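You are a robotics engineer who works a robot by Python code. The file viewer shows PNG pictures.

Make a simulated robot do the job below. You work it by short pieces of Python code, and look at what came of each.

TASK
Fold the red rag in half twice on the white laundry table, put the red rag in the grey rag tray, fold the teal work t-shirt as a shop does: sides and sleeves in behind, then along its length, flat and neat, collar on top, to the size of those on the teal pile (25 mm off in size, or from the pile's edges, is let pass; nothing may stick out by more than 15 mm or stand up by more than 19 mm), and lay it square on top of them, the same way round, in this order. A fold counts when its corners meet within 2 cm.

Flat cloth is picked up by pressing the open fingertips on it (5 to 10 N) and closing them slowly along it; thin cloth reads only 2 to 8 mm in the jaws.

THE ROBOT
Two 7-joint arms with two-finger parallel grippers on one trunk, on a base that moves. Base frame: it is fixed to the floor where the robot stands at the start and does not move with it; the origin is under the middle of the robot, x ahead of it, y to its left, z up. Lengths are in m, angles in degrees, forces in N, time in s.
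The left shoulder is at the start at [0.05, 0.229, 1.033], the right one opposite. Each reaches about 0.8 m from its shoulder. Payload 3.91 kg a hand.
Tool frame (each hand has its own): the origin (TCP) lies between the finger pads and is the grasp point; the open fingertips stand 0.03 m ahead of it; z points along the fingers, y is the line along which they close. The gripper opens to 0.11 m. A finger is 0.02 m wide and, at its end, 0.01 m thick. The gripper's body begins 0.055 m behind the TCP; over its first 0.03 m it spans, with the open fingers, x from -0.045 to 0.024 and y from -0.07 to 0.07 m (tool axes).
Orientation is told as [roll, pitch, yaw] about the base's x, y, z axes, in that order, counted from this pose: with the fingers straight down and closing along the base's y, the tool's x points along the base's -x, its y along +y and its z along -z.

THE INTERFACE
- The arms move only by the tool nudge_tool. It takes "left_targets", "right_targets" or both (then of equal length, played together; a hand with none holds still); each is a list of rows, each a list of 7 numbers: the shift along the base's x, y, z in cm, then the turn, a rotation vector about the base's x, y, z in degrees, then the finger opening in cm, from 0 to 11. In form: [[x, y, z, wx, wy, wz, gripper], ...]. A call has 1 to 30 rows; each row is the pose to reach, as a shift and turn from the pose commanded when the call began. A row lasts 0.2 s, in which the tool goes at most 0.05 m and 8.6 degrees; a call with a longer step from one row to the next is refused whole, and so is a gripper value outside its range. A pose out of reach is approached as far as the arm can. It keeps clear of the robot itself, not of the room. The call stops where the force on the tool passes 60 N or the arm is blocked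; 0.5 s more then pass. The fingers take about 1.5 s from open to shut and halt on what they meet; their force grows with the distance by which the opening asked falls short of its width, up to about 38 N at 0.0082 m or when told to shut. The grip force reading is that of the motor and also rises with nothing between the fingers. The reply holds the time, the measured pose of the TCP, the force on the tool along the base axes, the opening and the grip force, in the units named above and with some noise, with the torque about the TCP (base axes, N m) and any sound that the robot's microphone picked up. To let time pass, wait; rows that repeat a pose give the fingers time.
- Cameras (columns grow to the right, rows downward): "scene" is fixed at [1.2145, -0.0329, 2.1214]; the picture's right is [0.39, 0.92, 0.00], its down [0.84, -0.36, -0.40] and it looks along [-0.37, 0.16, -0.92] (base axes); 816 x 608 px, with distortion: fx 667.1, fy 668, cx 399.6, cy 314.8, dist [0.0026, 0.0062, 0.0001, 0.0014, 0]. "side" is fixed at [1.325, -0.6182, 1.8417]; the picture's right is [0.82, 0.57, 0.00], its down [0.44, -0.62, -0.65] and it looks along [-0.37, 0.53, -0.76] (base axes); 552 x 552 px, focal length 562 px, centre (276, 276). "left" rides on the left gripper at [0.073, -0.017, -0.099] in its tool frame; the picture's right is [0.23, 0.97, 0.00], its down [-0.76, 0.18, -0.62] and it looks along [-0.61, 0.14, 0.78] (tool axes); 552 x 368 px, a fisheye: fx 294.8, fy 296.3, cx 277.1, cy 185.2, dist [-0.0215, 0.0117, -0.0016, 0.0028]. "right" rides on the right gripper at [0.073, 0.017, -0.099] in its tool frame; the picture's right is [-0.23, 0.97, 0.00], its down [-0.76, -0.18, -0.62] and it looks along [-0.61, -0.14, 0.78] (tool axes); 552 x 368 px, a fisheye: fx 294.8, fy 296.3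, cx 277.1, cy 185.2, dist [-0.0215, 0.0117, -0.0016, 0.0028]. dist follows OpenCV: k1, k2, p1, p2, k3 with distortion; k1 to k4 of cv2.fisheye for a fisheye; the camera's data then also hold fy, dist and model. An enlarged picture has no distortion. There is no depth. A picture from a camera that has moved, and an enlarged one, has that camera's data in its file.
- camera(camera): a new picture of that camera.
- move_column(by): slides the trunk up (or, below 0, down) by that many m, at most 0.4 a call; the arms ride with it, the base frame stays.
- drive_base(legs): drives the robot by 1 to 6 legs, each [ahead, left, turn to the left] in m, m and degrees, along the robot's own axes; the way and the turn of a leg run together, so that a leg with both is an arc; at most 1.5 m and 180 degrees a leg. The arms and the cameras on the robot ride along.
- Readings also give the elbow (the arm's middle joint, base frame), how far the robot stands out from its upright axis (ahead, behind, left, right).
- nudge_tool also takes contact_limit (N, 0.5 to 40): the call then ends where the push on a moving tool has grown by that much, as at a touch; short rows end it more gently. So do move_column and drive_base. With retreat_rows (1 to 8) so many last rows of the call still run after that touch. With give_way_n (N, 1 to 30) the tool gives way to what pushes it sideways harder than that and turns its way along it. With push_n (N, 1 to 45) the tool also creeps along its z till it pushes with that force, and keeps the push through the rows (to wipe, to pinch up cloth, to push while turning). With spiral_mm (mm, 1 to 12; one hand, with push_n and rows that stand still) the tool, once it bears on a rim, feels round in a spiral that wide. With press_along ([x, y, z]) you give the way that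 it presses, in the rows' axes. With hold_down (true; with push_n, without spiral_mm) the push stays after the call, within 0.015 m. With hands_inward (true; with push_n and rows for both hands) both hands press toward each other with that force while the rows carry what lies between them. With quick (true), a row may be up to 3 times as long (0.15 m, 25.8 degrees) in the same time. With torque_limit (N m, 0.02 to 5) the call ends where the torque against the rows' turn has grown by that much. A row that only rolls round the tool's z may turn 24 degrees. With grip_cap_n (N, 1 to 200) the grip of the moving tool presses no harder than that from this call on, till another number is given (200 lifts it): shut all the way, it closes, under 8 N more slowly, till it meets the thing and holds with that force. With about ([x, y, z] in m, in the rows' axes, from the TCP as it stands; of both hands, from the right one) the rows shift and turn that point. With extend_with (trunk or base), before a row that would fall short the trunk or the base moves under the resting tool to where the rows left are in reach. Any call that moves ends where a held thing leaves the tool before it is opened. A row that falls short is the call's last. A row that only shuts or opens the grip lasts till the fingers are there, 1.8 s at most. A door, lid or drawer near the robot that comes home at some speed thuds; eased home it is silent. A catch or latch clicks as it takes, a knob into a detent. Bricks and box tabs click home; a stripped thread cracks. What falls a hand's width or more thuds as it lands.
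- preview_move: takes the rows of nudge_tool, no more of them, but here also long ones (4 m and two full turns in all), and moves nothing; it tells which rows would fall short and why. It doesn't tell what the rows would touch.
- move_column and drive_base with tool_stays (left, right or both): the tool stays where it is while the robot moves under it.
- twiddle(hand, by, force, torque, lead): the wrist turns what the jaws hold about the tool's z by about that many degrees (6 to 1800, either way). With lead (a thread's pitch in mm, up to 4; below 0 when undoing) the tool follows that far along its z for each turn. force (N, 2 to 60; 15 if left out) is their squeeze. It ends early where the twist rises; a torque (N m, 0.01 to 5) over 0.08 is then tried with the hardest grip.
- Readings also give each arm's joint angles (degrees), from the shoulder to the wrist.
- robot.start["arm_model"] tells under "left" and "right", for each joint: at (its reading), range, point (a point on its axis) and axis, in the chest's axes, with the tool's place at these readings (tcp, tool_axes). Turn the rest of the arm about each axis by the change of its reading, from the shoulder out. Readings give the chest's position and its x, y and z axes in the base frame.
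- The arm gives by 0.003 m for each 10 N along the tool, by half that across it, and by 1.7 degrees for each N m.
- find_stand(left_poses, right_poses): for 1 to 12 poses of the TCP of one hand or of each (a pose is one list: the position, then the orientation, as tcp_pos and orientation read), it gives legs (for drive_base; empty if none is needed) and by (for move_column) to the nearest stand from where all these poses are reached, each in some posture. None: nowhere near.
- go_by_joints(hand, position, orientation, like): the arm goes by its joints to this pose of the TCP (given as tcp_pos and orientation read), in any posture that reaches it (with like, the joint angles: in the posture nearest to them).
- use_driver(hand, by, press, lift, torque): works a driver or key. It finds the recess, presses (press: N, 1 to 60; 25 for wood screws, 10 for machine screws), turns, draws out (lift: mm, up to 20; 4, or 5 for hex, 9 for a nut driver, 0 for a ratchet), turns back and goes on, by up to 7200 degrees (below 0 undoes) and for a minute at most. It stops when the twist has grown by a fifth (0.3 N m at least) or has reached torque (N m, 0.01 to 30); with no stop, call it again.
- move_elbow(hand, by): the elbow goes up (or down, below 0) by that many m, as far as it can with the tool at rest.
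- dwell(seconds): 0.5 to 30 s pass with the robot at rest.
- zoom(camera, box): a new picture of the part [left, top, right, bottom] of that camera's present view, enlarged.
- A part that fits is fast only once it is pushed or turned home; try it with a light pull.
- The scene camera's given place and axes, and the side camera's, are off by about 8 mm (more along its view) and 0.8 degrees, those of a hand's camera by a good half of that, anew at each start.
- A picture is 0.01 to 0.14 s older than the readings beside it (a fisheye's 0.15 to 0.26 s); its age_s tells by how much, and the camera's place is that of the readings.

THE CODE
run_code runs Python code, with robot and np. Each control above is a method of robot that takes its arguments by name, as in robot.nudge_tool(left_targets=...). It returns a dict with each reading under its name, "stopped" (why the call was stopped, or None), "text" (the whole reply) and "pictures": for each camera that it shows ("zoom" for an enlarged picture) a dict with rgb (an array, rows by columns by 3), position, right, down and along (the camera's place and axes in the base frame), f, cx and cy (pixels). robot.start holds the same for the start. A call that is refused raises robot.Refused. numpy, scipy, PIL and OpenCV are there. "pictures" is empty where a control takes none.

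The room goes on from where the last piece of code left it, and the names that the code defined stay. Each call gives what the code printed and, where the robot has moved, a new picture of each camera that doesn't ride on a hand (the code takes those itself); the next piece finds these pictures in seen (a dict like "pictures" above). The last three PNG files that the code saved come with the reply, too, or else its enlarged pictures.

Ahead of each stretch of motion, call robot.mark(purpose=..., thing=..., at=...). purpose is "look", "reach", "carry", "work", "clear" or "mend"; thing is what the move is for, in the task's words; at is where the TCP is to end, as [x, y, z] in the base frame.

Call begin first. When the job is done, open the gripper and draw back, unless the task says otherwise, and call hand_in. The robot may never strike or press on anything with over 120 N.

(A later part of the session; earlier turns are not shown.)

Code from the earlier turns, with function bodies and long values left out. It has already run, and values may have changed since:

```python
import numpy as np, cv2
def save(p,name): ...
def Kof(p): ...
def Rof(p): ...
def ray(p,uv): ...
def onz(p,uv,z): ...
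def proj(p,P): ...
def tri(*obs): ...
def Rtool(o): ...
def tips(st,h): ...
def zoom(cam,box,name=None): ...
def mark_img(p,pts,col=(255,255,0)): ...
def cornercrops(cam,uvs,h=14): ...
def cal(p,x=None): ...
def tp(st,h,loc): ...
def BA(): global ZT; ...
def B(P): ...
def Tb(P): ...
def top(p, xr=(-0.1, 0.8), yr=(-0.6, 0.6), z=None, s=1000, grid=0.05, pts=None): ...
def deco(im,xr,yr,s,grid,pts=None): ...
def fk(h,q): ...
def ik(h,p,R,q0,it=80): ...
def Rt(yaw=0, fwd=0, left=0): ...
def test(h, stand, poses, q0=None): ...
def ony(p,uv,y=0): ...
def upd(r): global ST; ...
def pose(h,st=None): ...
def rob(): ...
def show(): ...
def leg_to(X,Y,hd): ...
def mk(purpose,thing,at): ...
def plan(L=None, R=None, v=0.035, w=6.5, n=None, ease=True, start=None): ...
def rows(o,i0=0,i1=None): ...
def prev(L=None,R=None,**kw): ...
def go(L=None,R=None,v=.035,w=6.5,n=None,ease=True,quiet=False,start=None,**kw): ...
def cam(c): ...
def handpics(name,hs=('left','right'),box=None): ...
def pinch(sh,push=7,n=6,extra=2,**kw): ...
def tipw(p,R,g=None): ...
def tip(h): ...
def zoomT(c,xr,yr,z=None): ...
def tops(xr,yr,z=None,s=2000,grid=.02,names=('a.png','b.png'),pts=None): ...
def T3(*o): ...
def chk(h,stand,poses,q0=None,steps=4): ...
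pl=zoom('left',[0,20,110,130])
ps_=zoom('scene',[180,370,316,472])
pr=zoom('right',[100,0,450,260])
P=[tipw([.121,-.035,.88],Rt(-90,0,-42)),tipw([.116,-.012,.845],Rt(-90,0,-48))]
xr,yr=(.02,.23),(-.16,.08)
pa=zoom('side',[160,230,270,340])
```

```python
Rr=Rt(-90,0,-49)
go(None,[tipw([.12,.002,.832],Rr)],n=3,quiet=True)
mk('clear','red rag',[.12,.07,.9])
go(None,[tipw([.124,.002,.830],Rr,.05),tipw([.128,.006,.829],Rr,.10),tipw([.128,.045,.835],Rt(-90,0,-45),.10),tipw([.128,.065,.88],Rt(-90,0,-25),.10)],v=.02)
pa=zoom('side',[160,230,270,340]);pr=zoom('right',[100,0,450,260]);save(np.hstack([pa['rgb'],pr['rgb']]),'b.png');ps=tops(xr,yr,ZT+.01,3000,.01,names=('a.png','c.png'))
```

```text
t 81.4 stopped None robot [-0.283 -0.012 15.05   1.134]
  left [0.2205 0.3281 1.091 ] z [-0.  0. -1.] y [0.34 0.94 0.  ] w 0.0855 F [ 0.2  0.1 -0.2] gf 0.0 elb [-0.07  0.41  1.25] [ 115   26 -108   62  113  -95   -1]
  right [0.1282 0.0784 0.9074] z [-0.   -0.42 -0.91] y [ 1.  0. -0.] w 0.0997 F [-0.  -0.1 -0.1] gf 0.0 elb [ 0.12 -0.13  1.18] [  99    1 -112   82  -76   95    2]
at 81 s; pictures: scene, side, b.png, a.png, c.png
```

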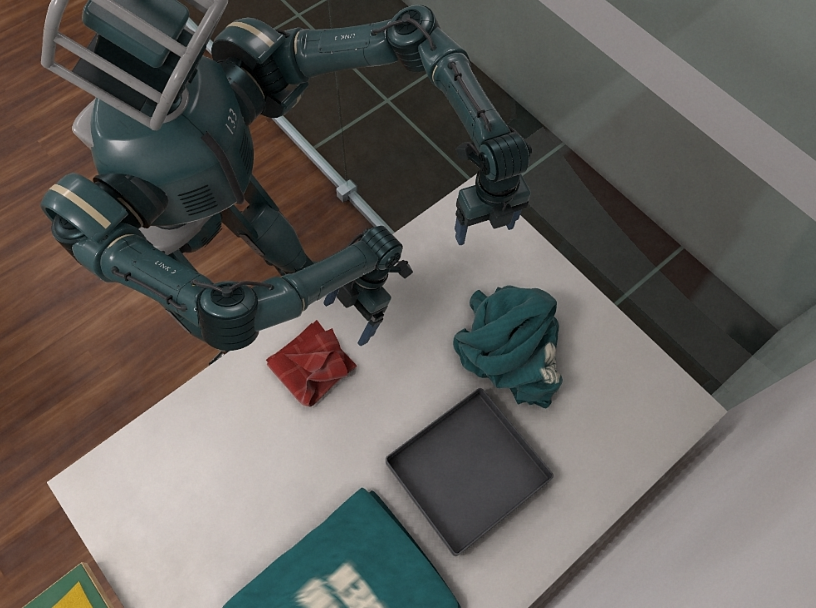

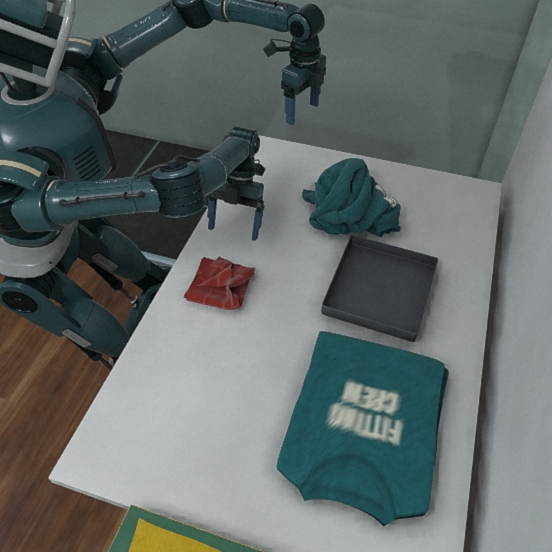

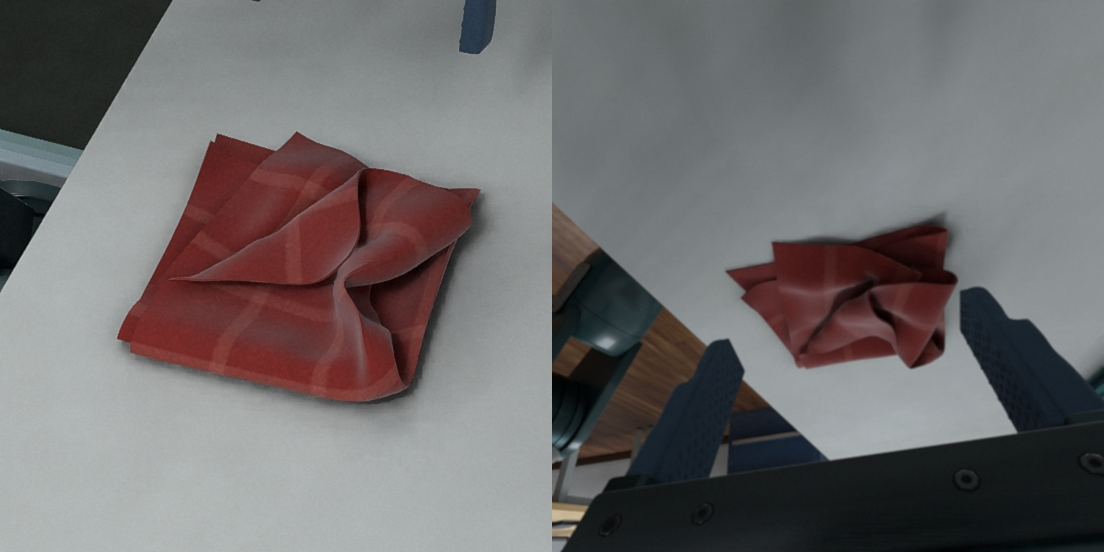

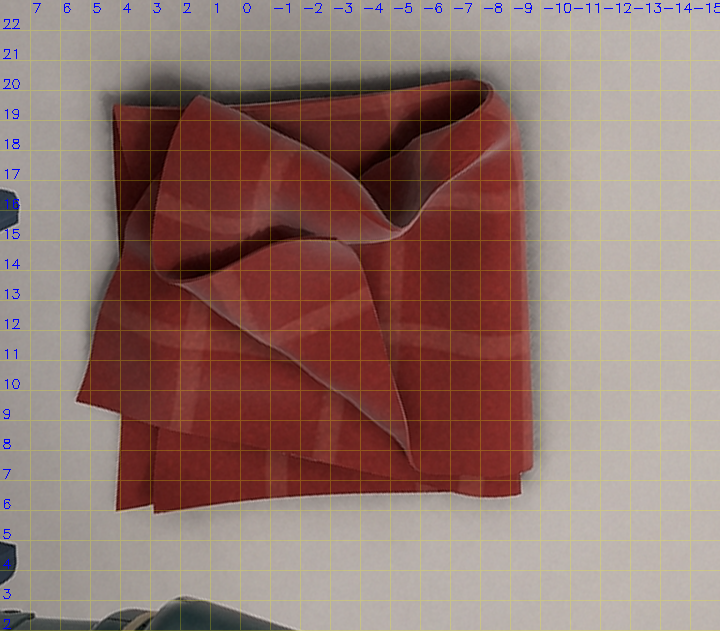

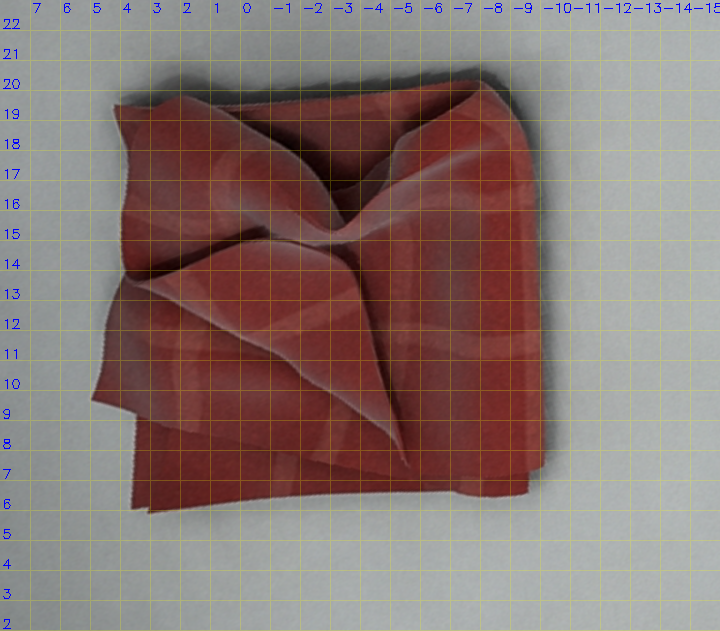

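```python
mk('mend','red rag',[.06,.035,.842])
Rv=Rt(-90)
go(None,[tipw([.122,.0,.885],Rt(-90,0,-8),.04),tipw([.116,-.055,.86],Rv,.013),tipw([.114,-.063,.819],Rv,.013)],v=.03,quiet=True)
pr0=zoom('right',[130,0,430,240])
go(None,[tipw([.108,-.045,.813],Rv),tipw([.096,-.02,.812],Rv)],v=.012)
pa=zoom('side',[160,230,270,340]);pr=zoom('right',[130,0,430,240]);save(np.hstack([pr0['rgb'],pr['rgb'],pa['rgb']]),'b.png');ps=tops(xr,yr,ZT+.01,3000,.01,names=('a.png',None))
```

```text
t 85.0 stopped None robot [-0.283 -0.012 15.05   1.133]
  left [0.2206 0.328  1.0911] z [-0.  0. -1.] y [0.34 0.94 0.  ] w 0.0855 F [-0.1  0.   0. ] gf 0.0 elb [-0.07  0.4   1.25] [ 115   26 -108   62  113  -95   -2]
  right [ 0.0958 -0.0204  0.842 ] z [-0.    0.01 -1.  ] y [ 1. -0. -0.] w 0.0132 F [ 0.1 -0.2 -0.1] gf 0.1 elb [ 0.13 -0.3   1.14] [  94   33 -115  118  -98   68   10]
at 85 s; pictures: scene, side, b.png, a.png
```

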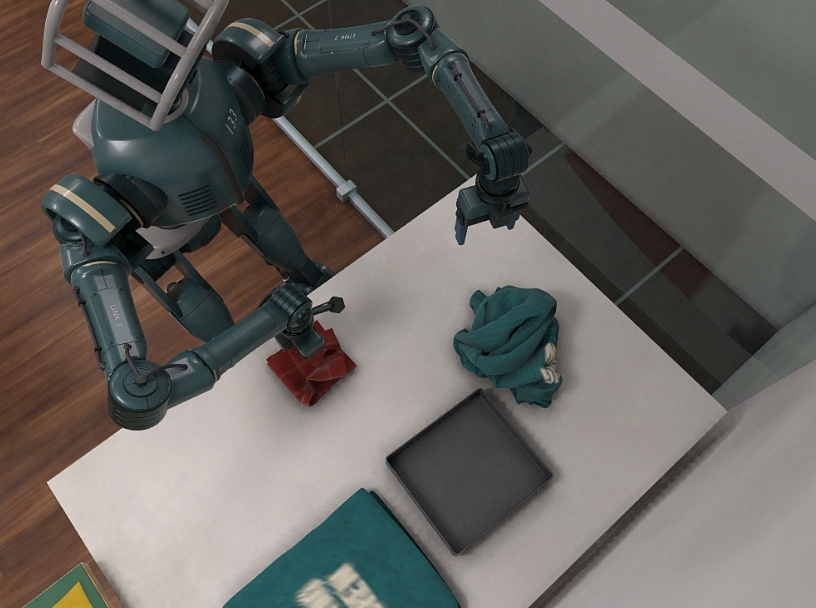

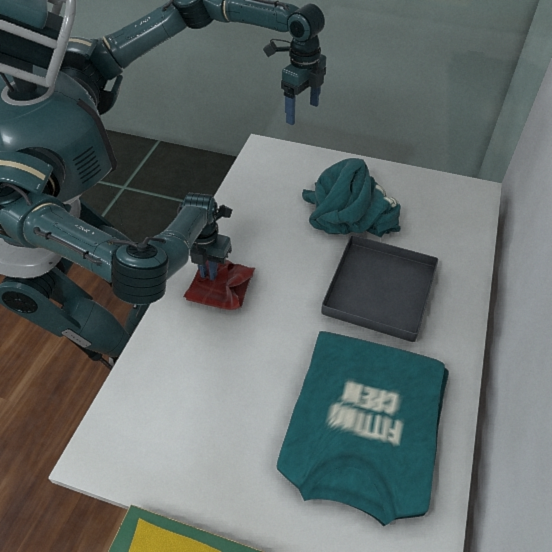

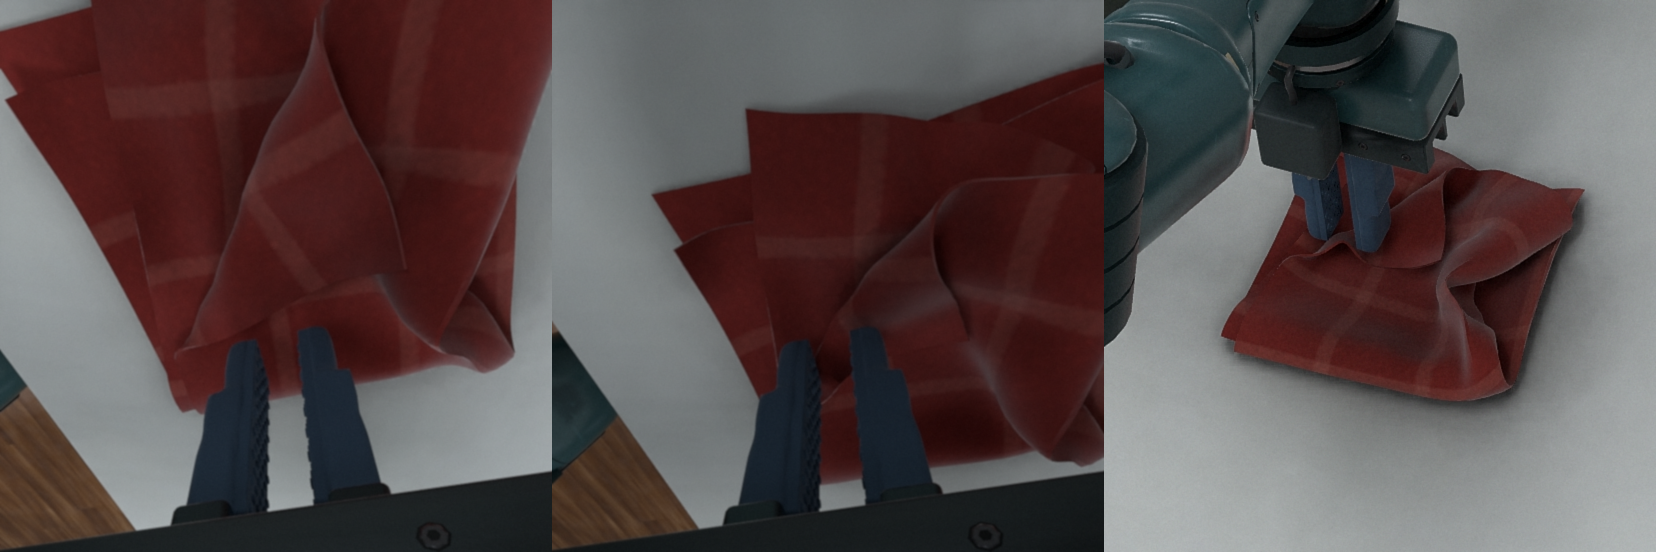

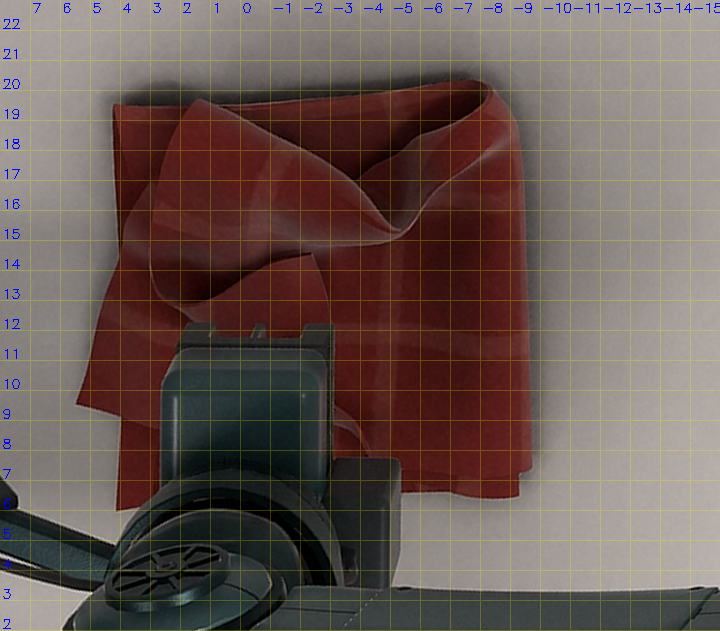

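```python
mk('mend','red rag',[.088,0,.88])
Rp=Rt(-114,-14,-32)
R=[tipw([.096,-.02,.84],Rv,.013),tipw([.09,-.012,.87],Rv,.06),tipw([.088,-.004,.865],Rv,.11),tipw([.088,-.004,.865],Rv,.11)]
L=[([.22,.28,1.05],Rt(-45,0,-8),.05),([.21,.16,.95],Rt(-90,-8,-22),.015),tipw([.186,.04,.845],Rp,.0),tipw([.183,.029,.812],Rp,.0)]
prev(L,R);go(L,R)
pa=zoom('side',[160,220,280,340]);pr=zoom('right',[130,0,470,260]);pl=zoom('left',[130,20,430,240]);save(np.hstack([pl['rgb'],pr['rgb'],pa['rgb']]),'b.png')
save(np.hstack([top(pl,xr,yr,ZT+.003,3000,.01),top(pr,xr,yr,ZT+.02,3000,.01)]),'a.png')
```

```text
20 rows; every row is in reach
t 89.6 stopped None robot [-0.283 -0.012 15.05   1.133]
  left [0.1894 0.0439 0.8362] z [-0.23 -0.53 -0.82] y [ 0.91 -0.4   0.01] w 0.0 F [-0.3  0.1  0.1] gf 27.4 elb [-0.01  0.32  1.06] [ 76   6 -94  60 116 -71 -84]
  right [ 0.0883 -0.0041  0.8955] z [ 0.01  0.   -1.  ] y [1.   0.01 0.01] w 0.1099 F [-0.2 -0.1  0.1] gf 0.1 elb [ 0.13 -0.29  1.17] [ 100   31 -110  120  -90   73   12]
at 90 s; pictures: scene, side, b.png, a.png
```

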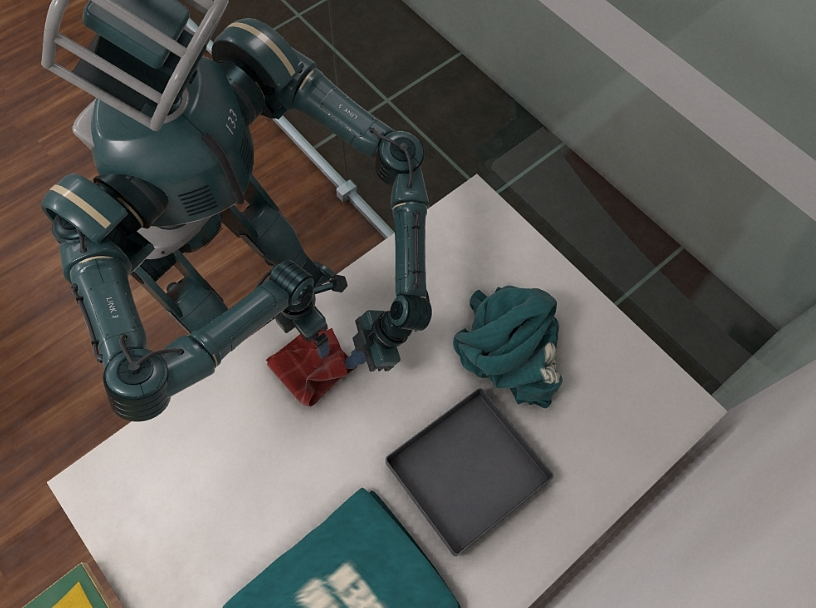

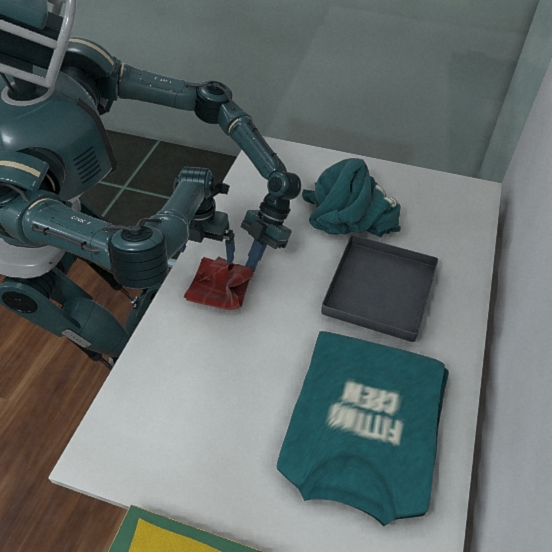

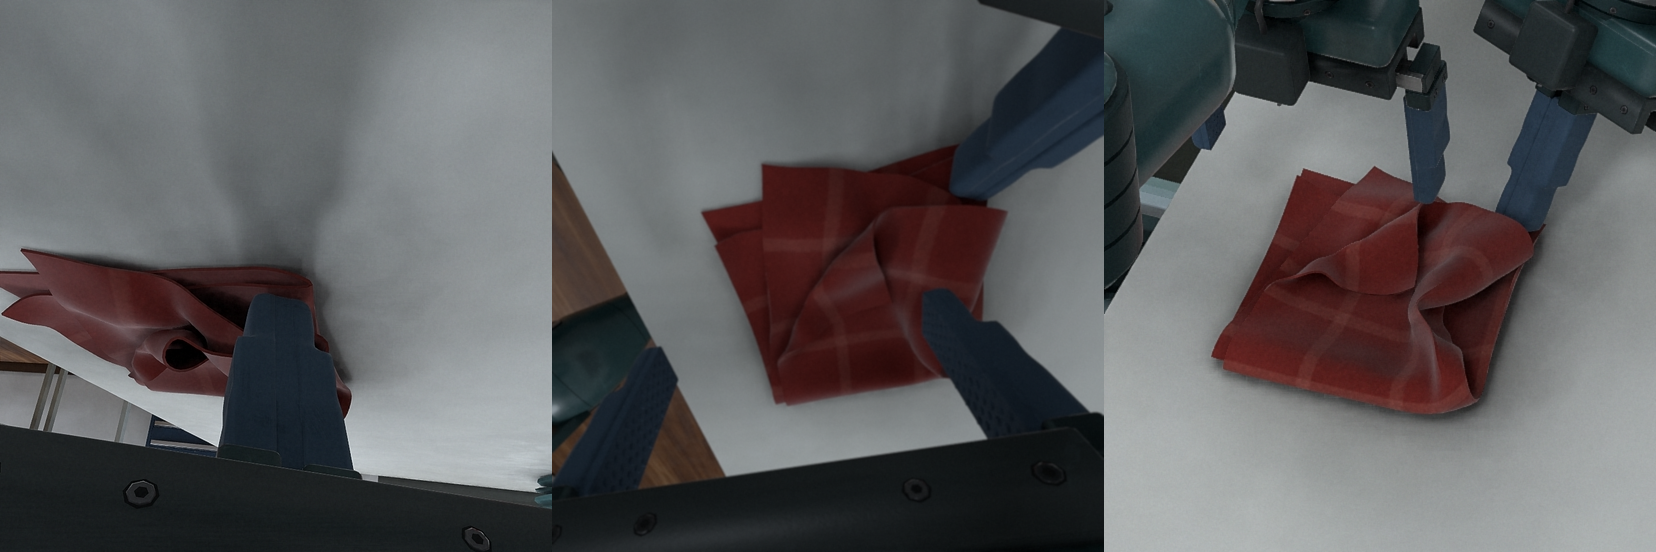

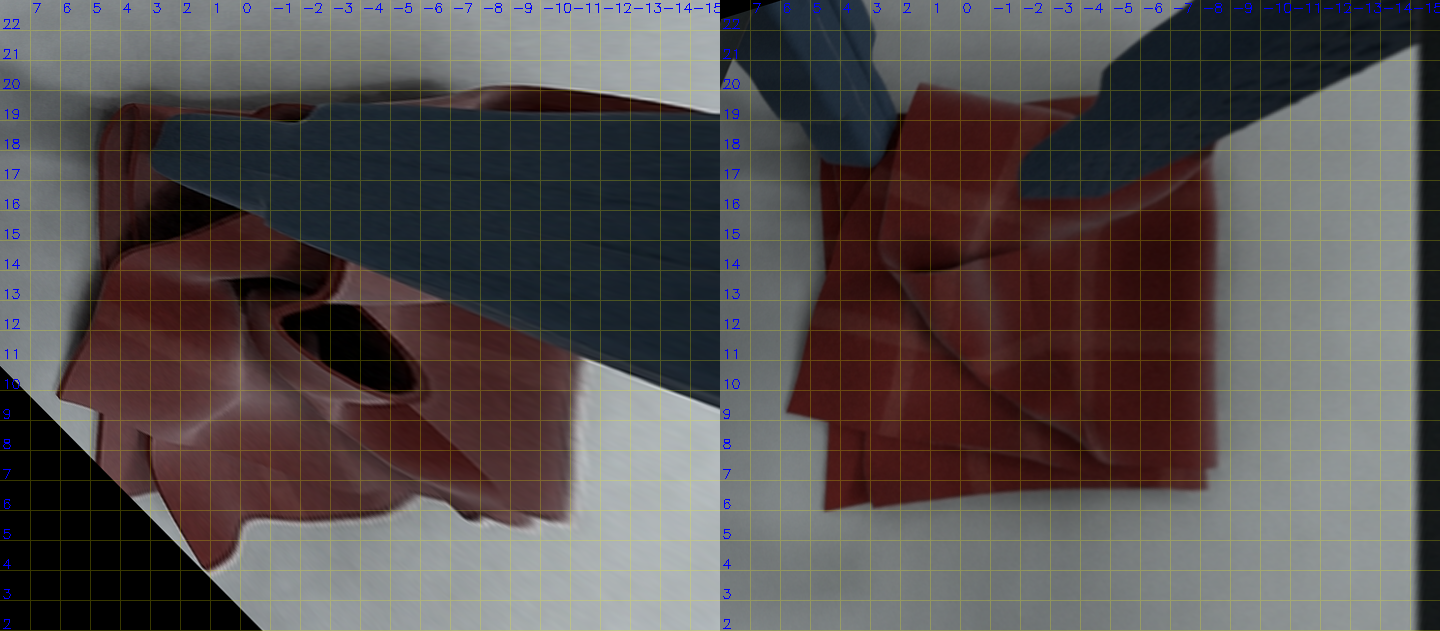

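```python
r=upd(robot.nudge_tool(left_targets=[[0,0,-.3,0,0,0,0]]*3,push_n=4,press_along=[0,0,-1],hold_down=True))
def far(xi,y,z,g): return tipw([xi-g/2,y,z],Rv,g)   # inner face of the far finger at xi
go(None,[far(.151,.0,.845,.11),far(.151,.0,.813,.11)],v=.02,quiet=True)
pr0=zoom('right',[130,0,470,260])
go(None,[far(.13,.006,.811,.09),far(.10,.016,.810,.06)],v=.012)
pa=zoom('side',[160,220,280,340]);pr=zoom('right',[130,0,470,260]);pl=zoom('left',[130,20,430,240]);save(np.hstack([pr0['rgb'],pr['rgb'],pa['rgb']]),'b.png')
ps=tops(xr,yr,ZT+.01,3000,.01,names=('a.png',None));save(pl,'c.png')
```

```text
t 93.1 stopped None robot [-0.283 -0.012 15.05   1.13 ]
  left [0.1895 0.0443 0.8297] z [-0.23 -0.53 -0.82] y [ 0.92 -0.4   0.01] w 0.0 F [ 0.6 -0.3  3.9] gf 27.5 elb [-0.01  0.31  1.05] [ 75   6 -94  59 116 -71 -84]
  right [0.0699 0.0165 0.8402] z [ 0.   -0.01 -1.  ] y [1. 0. 0.] w 0.0594 F [ 0.1 -0.1  0.1] gf 0.0 elb [ 0.13 -0.25  1.14] [  94   25 -114  117  -97   69   17]
at 93 s; pictures: scene, side, b.png, a.png, c.png
```

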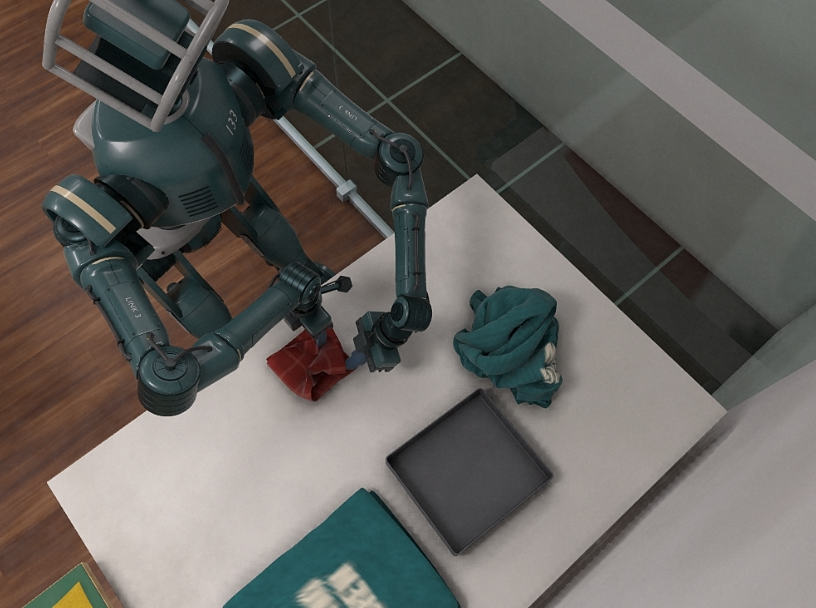

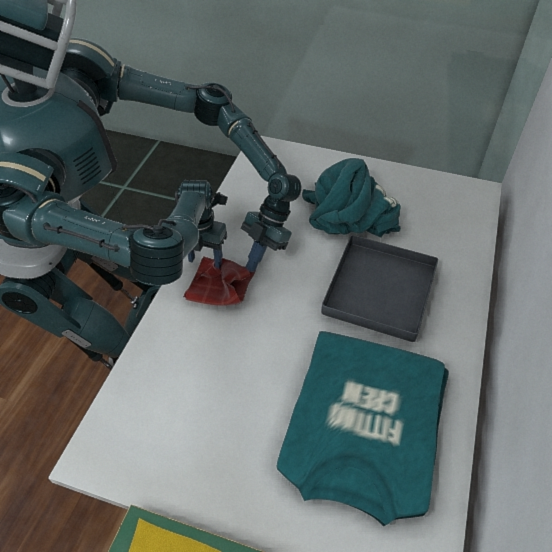

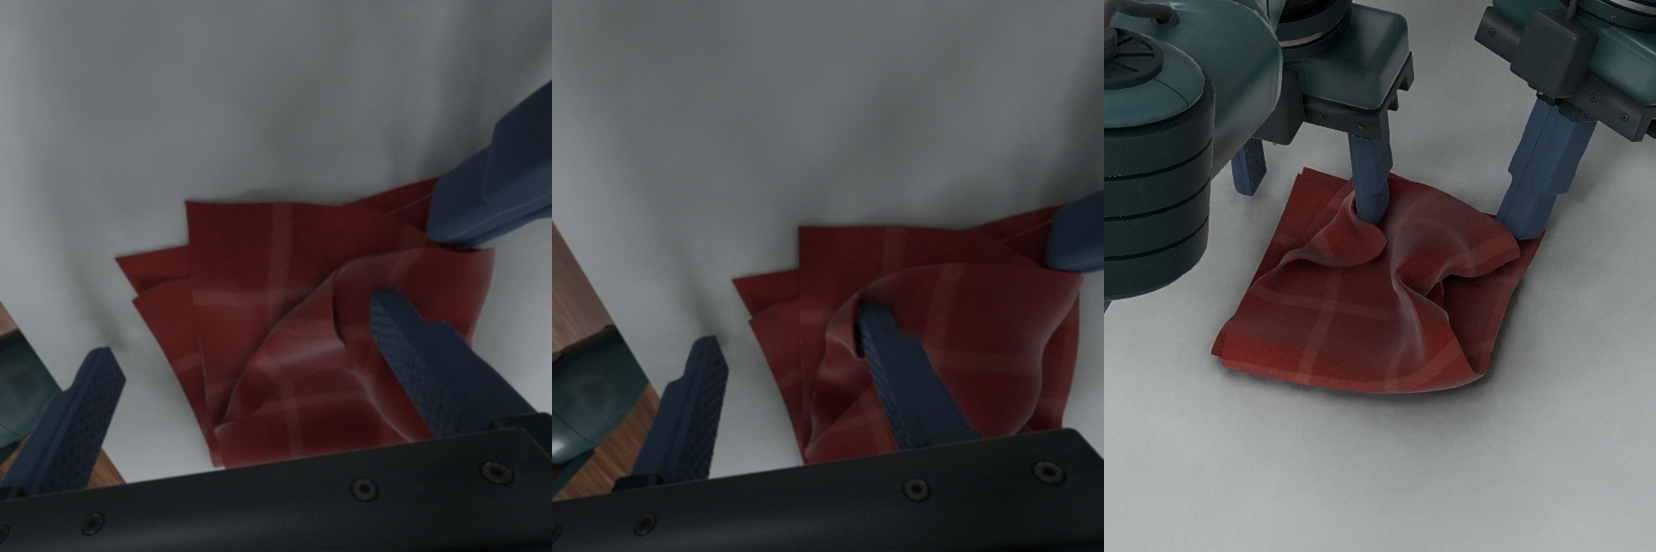

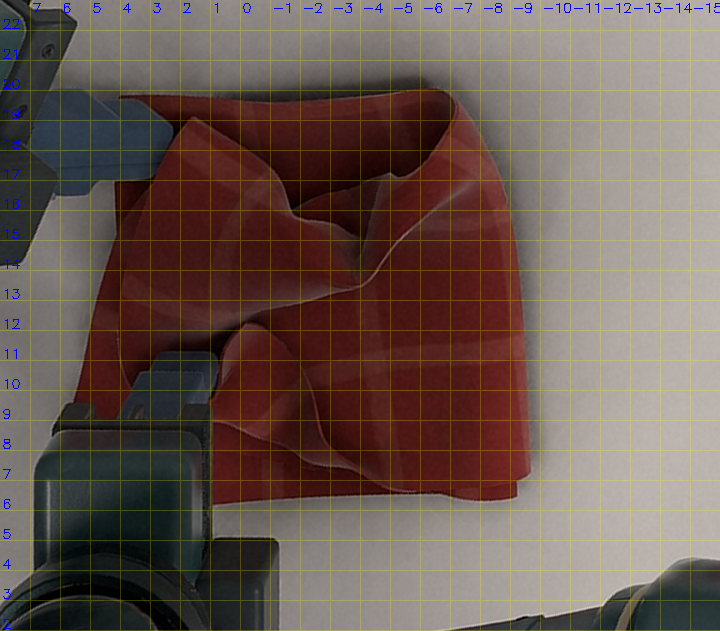

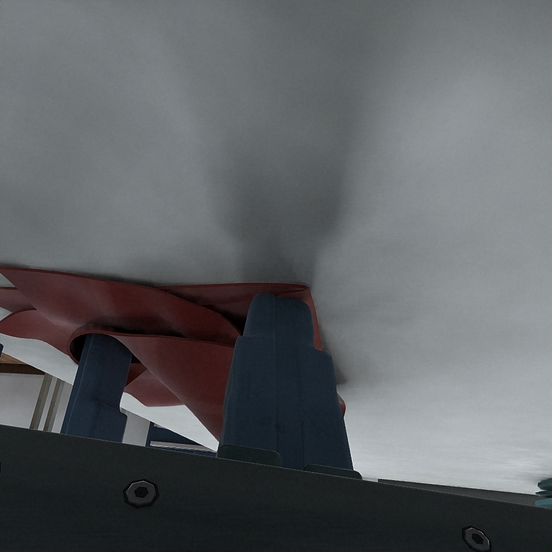

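```python
go(None,[far(.085,.006,.812,.05),far(.06,.008,.811,.04),far(.035,.016,.811,.035)],v=.012,quiet=True)
go(None,[far(.03,.016,.83,.035),far(.045,.01,.875,.04)],v=.025)
pa=zoom('side',[160,220,280,340]);pr=zoom('right',[130,0,470,260]);pl=zoom('left',[60,20,400,240]);save(np.hstack([pl['rgb'],pr['rgb'],pa['rgb']]),'b.png')
ps=tops(xr,yr,ZT+.01,3000,.01,names=('a.png','c.png'))
```

```text
t 96.3 stopped None robot [-0.283 -0.012 15.05   1.133]
  left [0.1897 0.0444 0.8297] z [-0.23 -0.53 -0.82] y [ 0.91 -0.4   0.  ] w 0.0 F [-0.1 -0.1  4.7] gf 28.1 elb [-0.01  0.31  1.05] [ 75   6 -94  58 116 -71 -85]
  right [0.0246 0.01   0.9053] z [-0.  0. -1.] y [ 1.   -0.01 -0.  ] w 0.0399 F [-0.2 -0.4 -0.3] gf 0.1 elb [ 0.13 -0.26  1.18] [ 100   26 -108  128  -90   74   26]
at 96 s; pictures: scene, side, b.png, a.png, c.png
```

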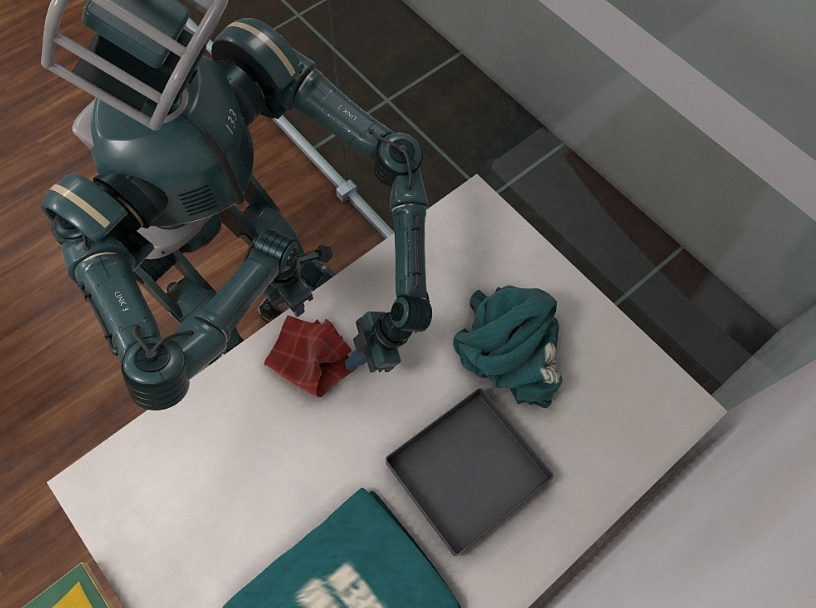

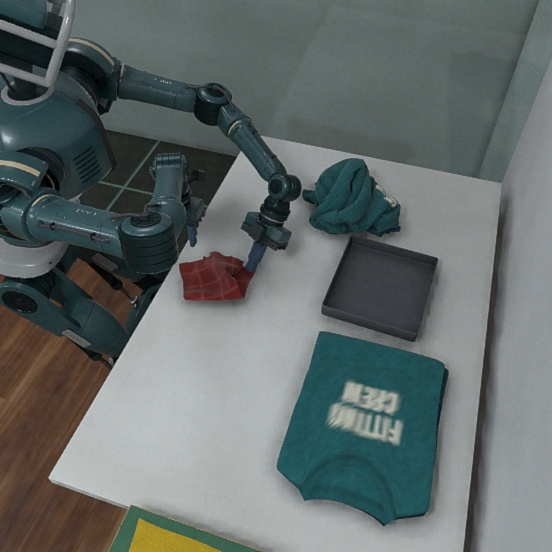

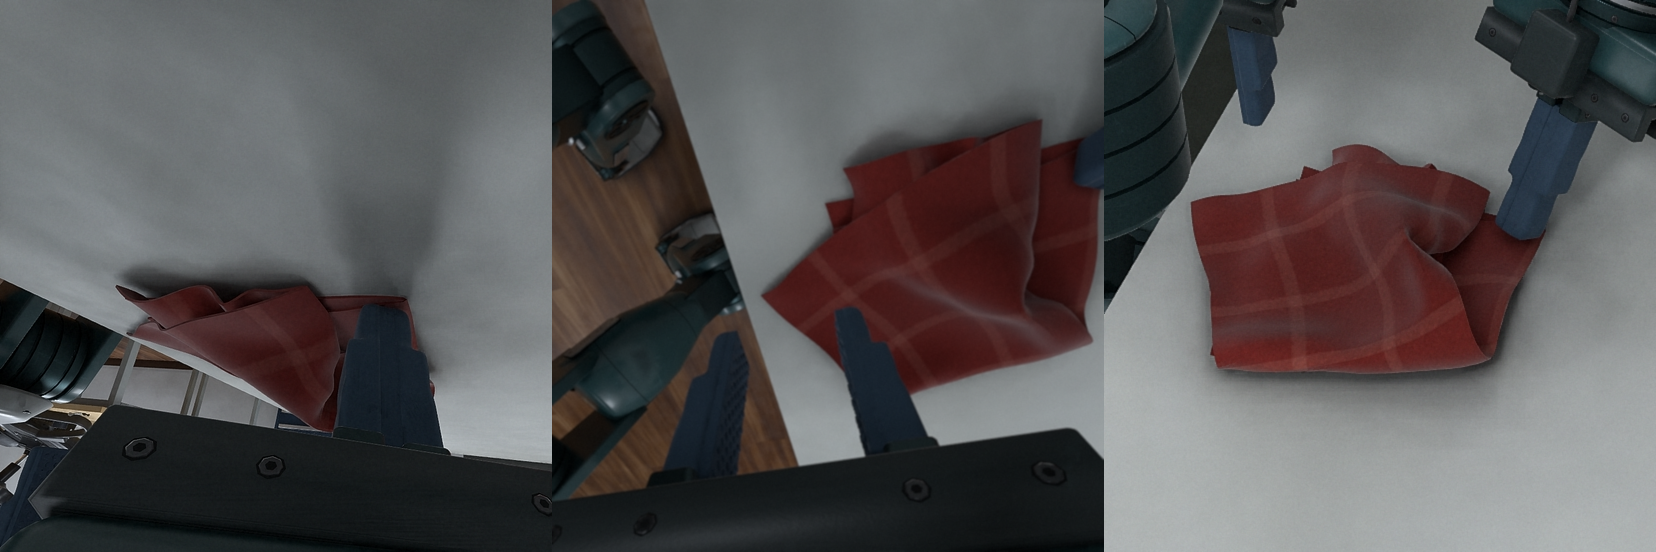

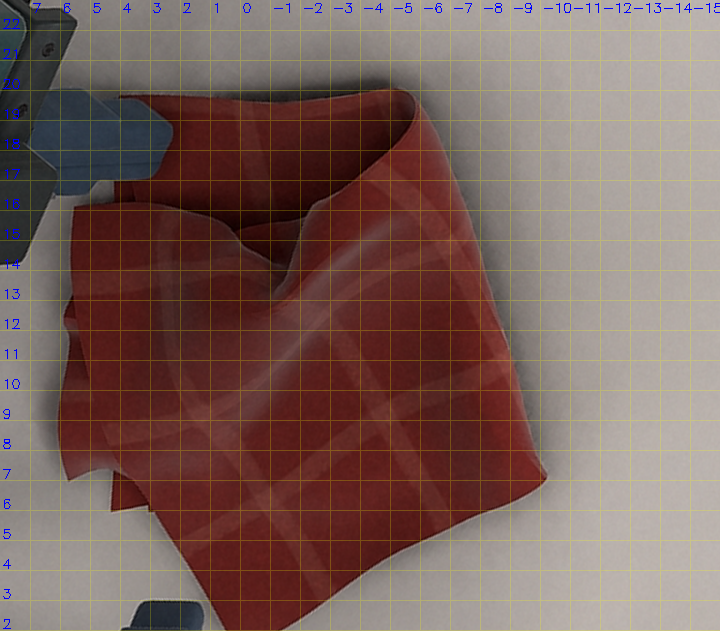

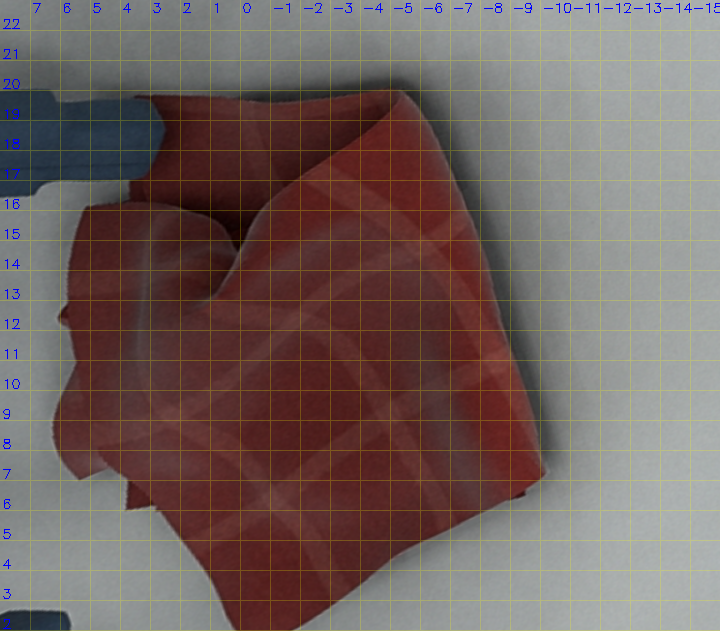

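```python
mk('mend','red rag',[.183,-.079,.84])
go(None,[tipw([.12,-.035,.875],Rv,.015),tipw([.160,-.038,.85],Rv,.012),tipw([.162,-.038,.810],Rv,.012)],v=.03,quiet=True)
pr0=zoom('right',[130,0,470,260])
go(None,[tipw([.172,-.06,.809],Rv),tipw([.18,-.080,.809],Rv)],v=.012,quiet=True)
go(None,[tipw([.18,-.08,.83],Rv),tipw([.15,-.09,.875],Rv)],v=.025)
xr,yr=(-.01,.23),(-.14,.09)
pa=zoom('side',[160,220,280,340]);pr=zoom('right',[130,0,470,260]);pl=zoom('left',[60,20,400,240]);save(np.hstack([pr0['rgb'],pl['rgb'],pa['rgb']]),'b.png')
ps=tops(xr,yr,ZT+.01,3000,.01,names=('a.png',None));save(top(cam('right'),xr,yr,ZT+.01,3000,.01),'c.png')
```

```text
t 101.7 stopped None robot [-0.283 -0.012 15.05   1.133]
  left [0.1897 0.0442 0.8297] z [-0.23 -0.53 -0.82] y [ 0.91 -0.4   0.  ] w 0.0 F [-0.4  0.4  4.7] gf 27.9 elb [-0.01  0.31  1.05] [ 75   6 -94  58 116 -71 -85]
  right [ 0.1505 -0.0903  0.9051] z [ 0. -0. -1.] y [1. 0. 0.] w 0.0122 F [ 0.1  0.1 -0.3] gf 0.1 elb [ 0.09 -0.37  1.17] [ 102   48 -112  118  -89   75   -8]
at 102 s; pictures: scene, side, b.png, a.png, c.png
```

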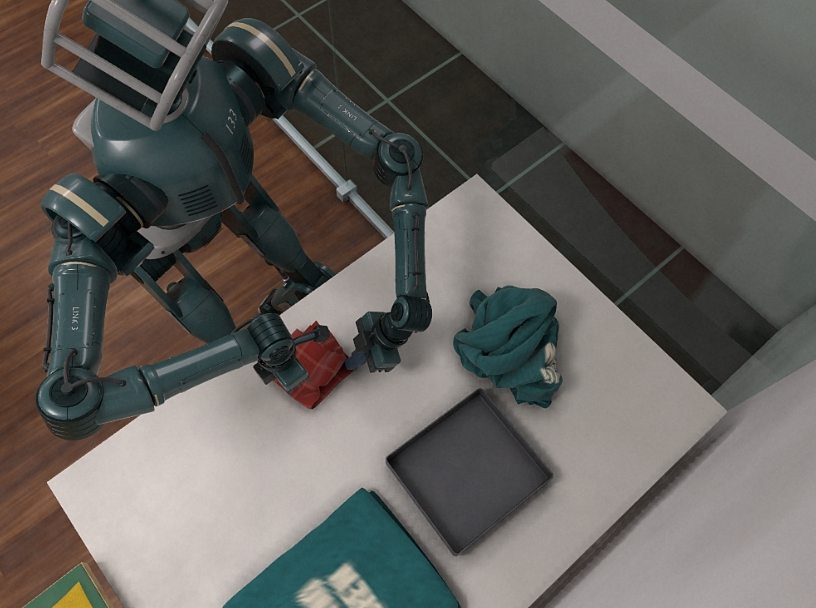

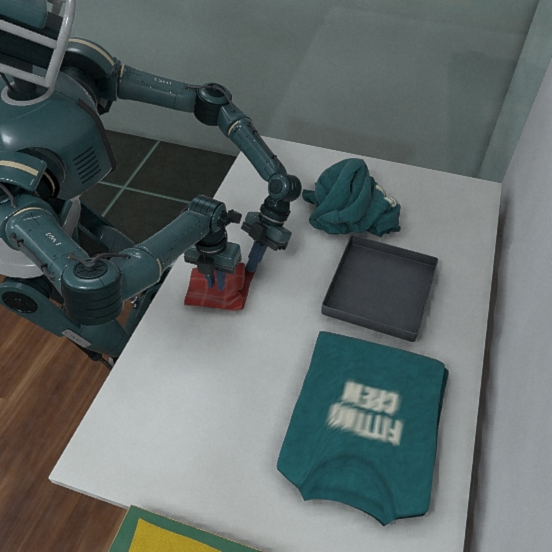

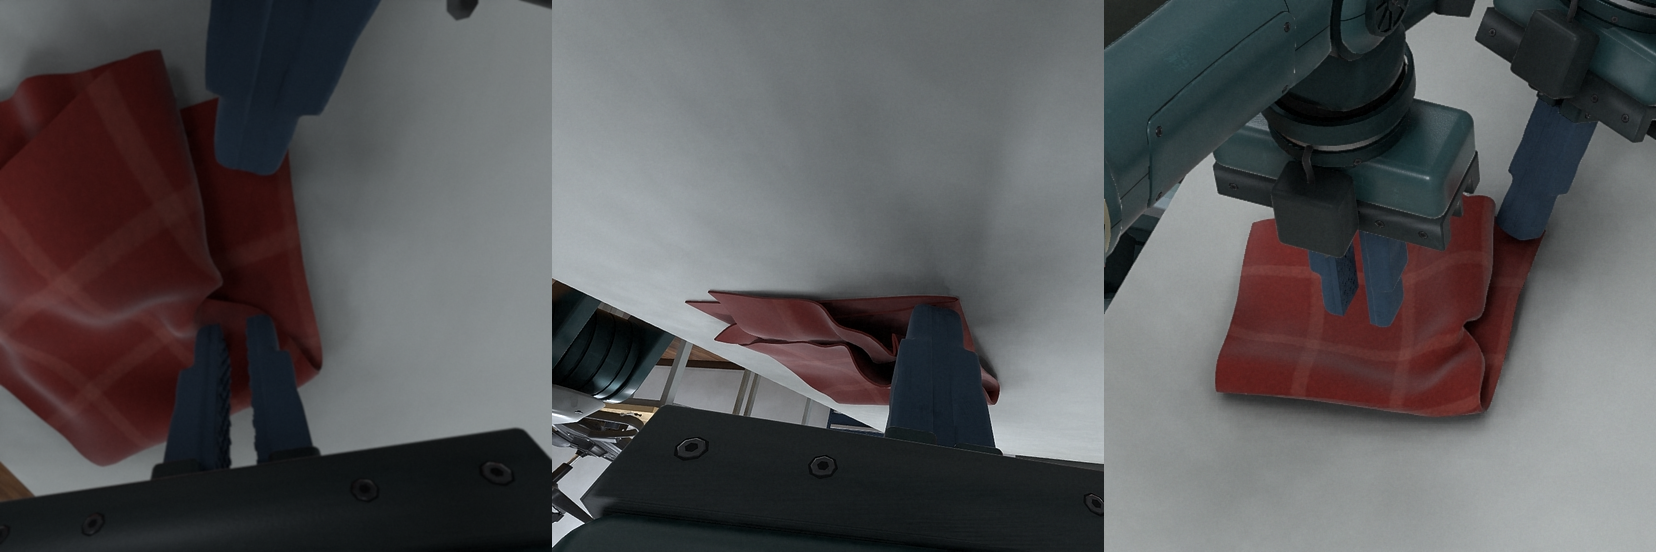

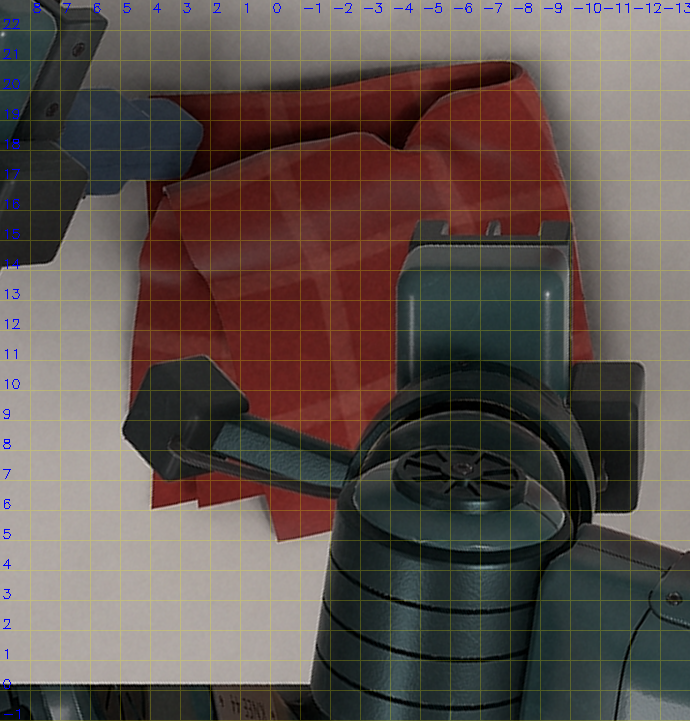

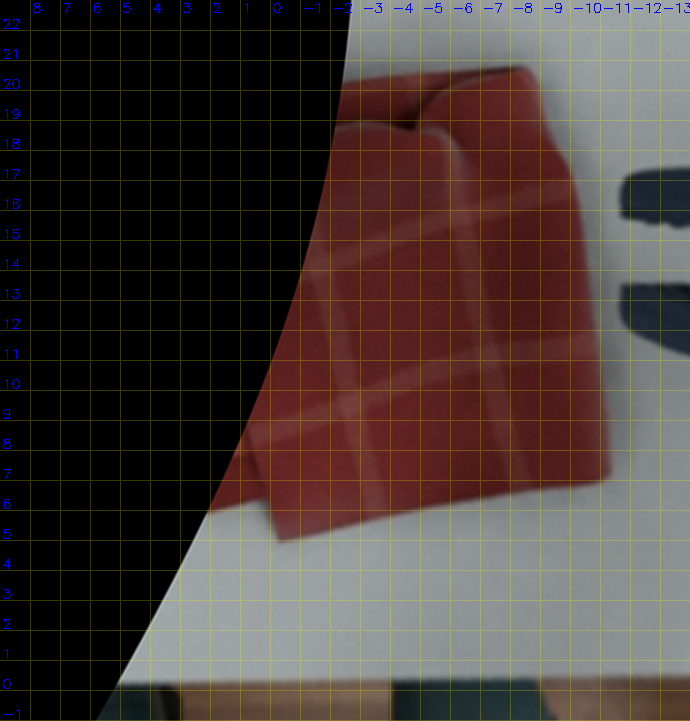

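```python
mk('mend','red rag',[.116,.018,.84])
L=[([.20,.065,.865],Rp,None),([.21,.17,.96],Rt(-90,-8,-18),.03),([.22,.27,1.03],Rt(-60,0,-5),.05)]
R=[tipw([.14,-.08,.875],Rt(-86),.02),tipw([.11,-.03,.87],Rt(-76),.045),tipw([.098,-.007,.85],Rt(-72),.05)]
go(L,R)
pr0=zoom('right',[100,0,470,260]);save(top(pr0,xr,yr,ZT+.01,3000,.01,pts=[[.07,-.0155],[.126,.003]]),'a.png')
```

```text
t 104.9 stopped None robot [-0.283 -0.012 15.05   1.133]
  left [0.2201 0.2712 1.0287] z [ 0.   -0.09 -1.  ] y [ 0.86  0.5  -0.04] w 0.0505 F [-0.  -0.1 -0.1] gf 0.0 elb [-0.06  0.41  1.21] [ 107   26 -103   70  110  -88  -32]
  right [ 0.0985 -0.007   0.88  ] z [-0.01 -0.   -1.  ] y [ 0.95  0.31 -0.01] w 0.0505 F [ 0.1 -0.2 -0.2] gf 0.1 elb [ 0.13 -0.29  1.16] [  98   32 -111  117  -91   72   -9]
at 105 s; pictures: scene, side, a.png
```

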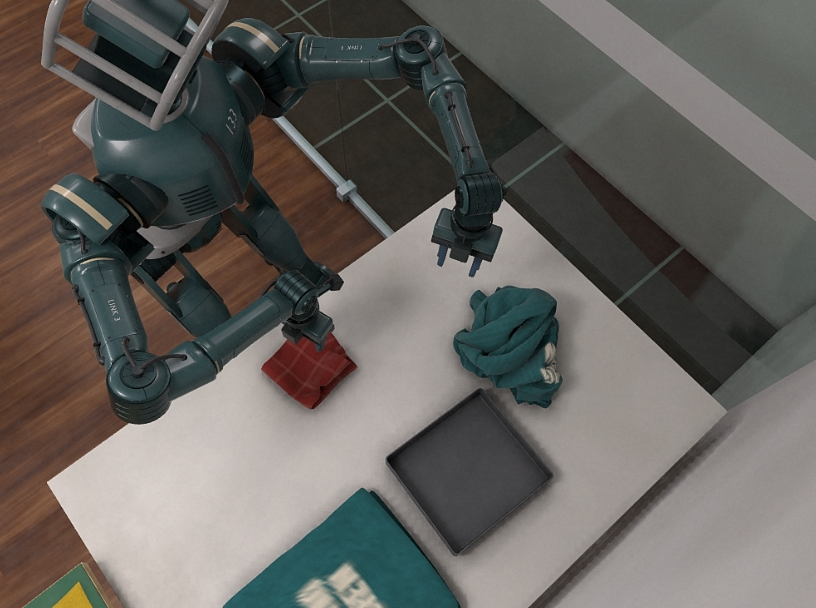

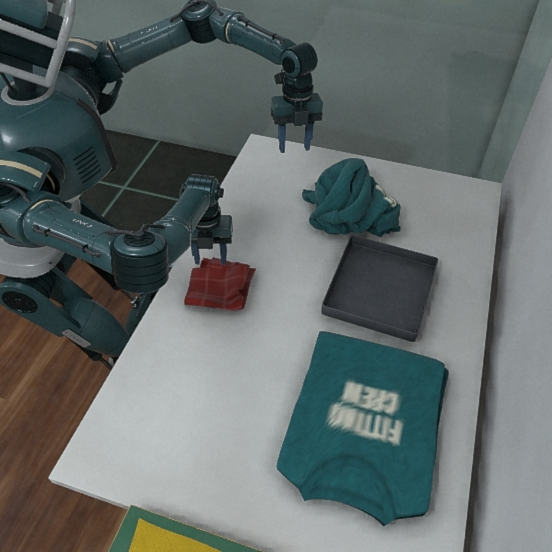

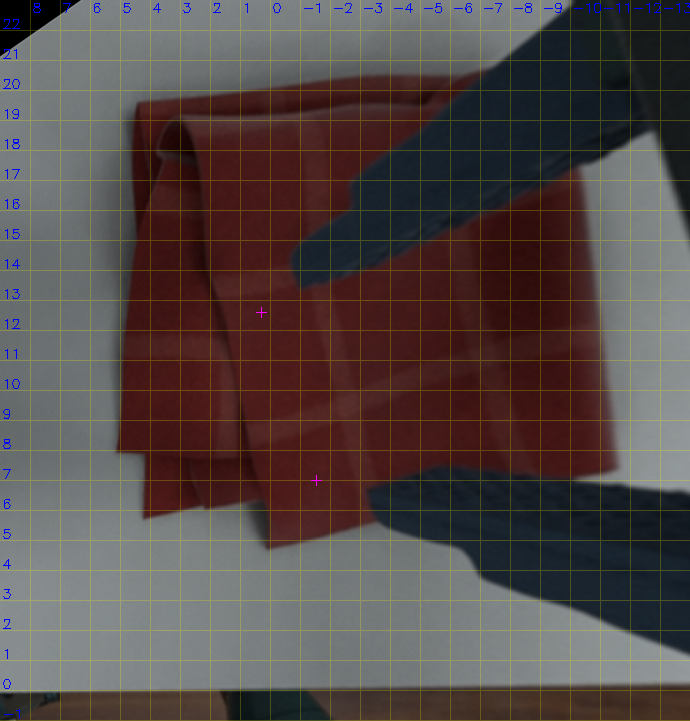

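```python
go(None,[far(.092,.028,.83,.06),far(.092,.032,.8045,.06)],v=.02,quiet=True)
pr0=zoom('right',[100,0,470,260])
go(None,[far(.072,.017,.8045,.06)],n=4,quiet=True)
go(None,[far(.072,.017,.825,.06),tipw([.085,.002,.85],Rt(-76),.05)],v=.02)
pr=zoom('right',[100,0,470,260]);save(np.hstack([top(pr0,xr,yr,ZT+.004,3000,.01),top(pr,xr,yr,ZT+.004,3000,.01,pts=[[.07,-.0155],[.126,.003]])]),'a.png')
```

```text
t 109.3 stopped None robot [-0.283 -0.012 15.05   1.133]
  left [0.2201 0.2711 1.0285] z [ 0.   -0.09 -1.  ] y [ 0.86  0.5  -0.04] w 0.0505 F [-0.  -0.1  0.1] gf 0.0 elb [-0.06  0.41  1.21] [ 107   26 -103   70  110  -88  -32]
  right [0.0842 0.0022 0.8795] z [-0.  0. -1.] y [ 0.97  0.24 -0.  ] w 0.0495 F [-0.2 -0.   0.1] gf 0.2 elb [ 0.13 -0.28  1.16] [  97   30 -110  118  -92   72   -1]
at 109 s; pictures: scene, side, a.png
```

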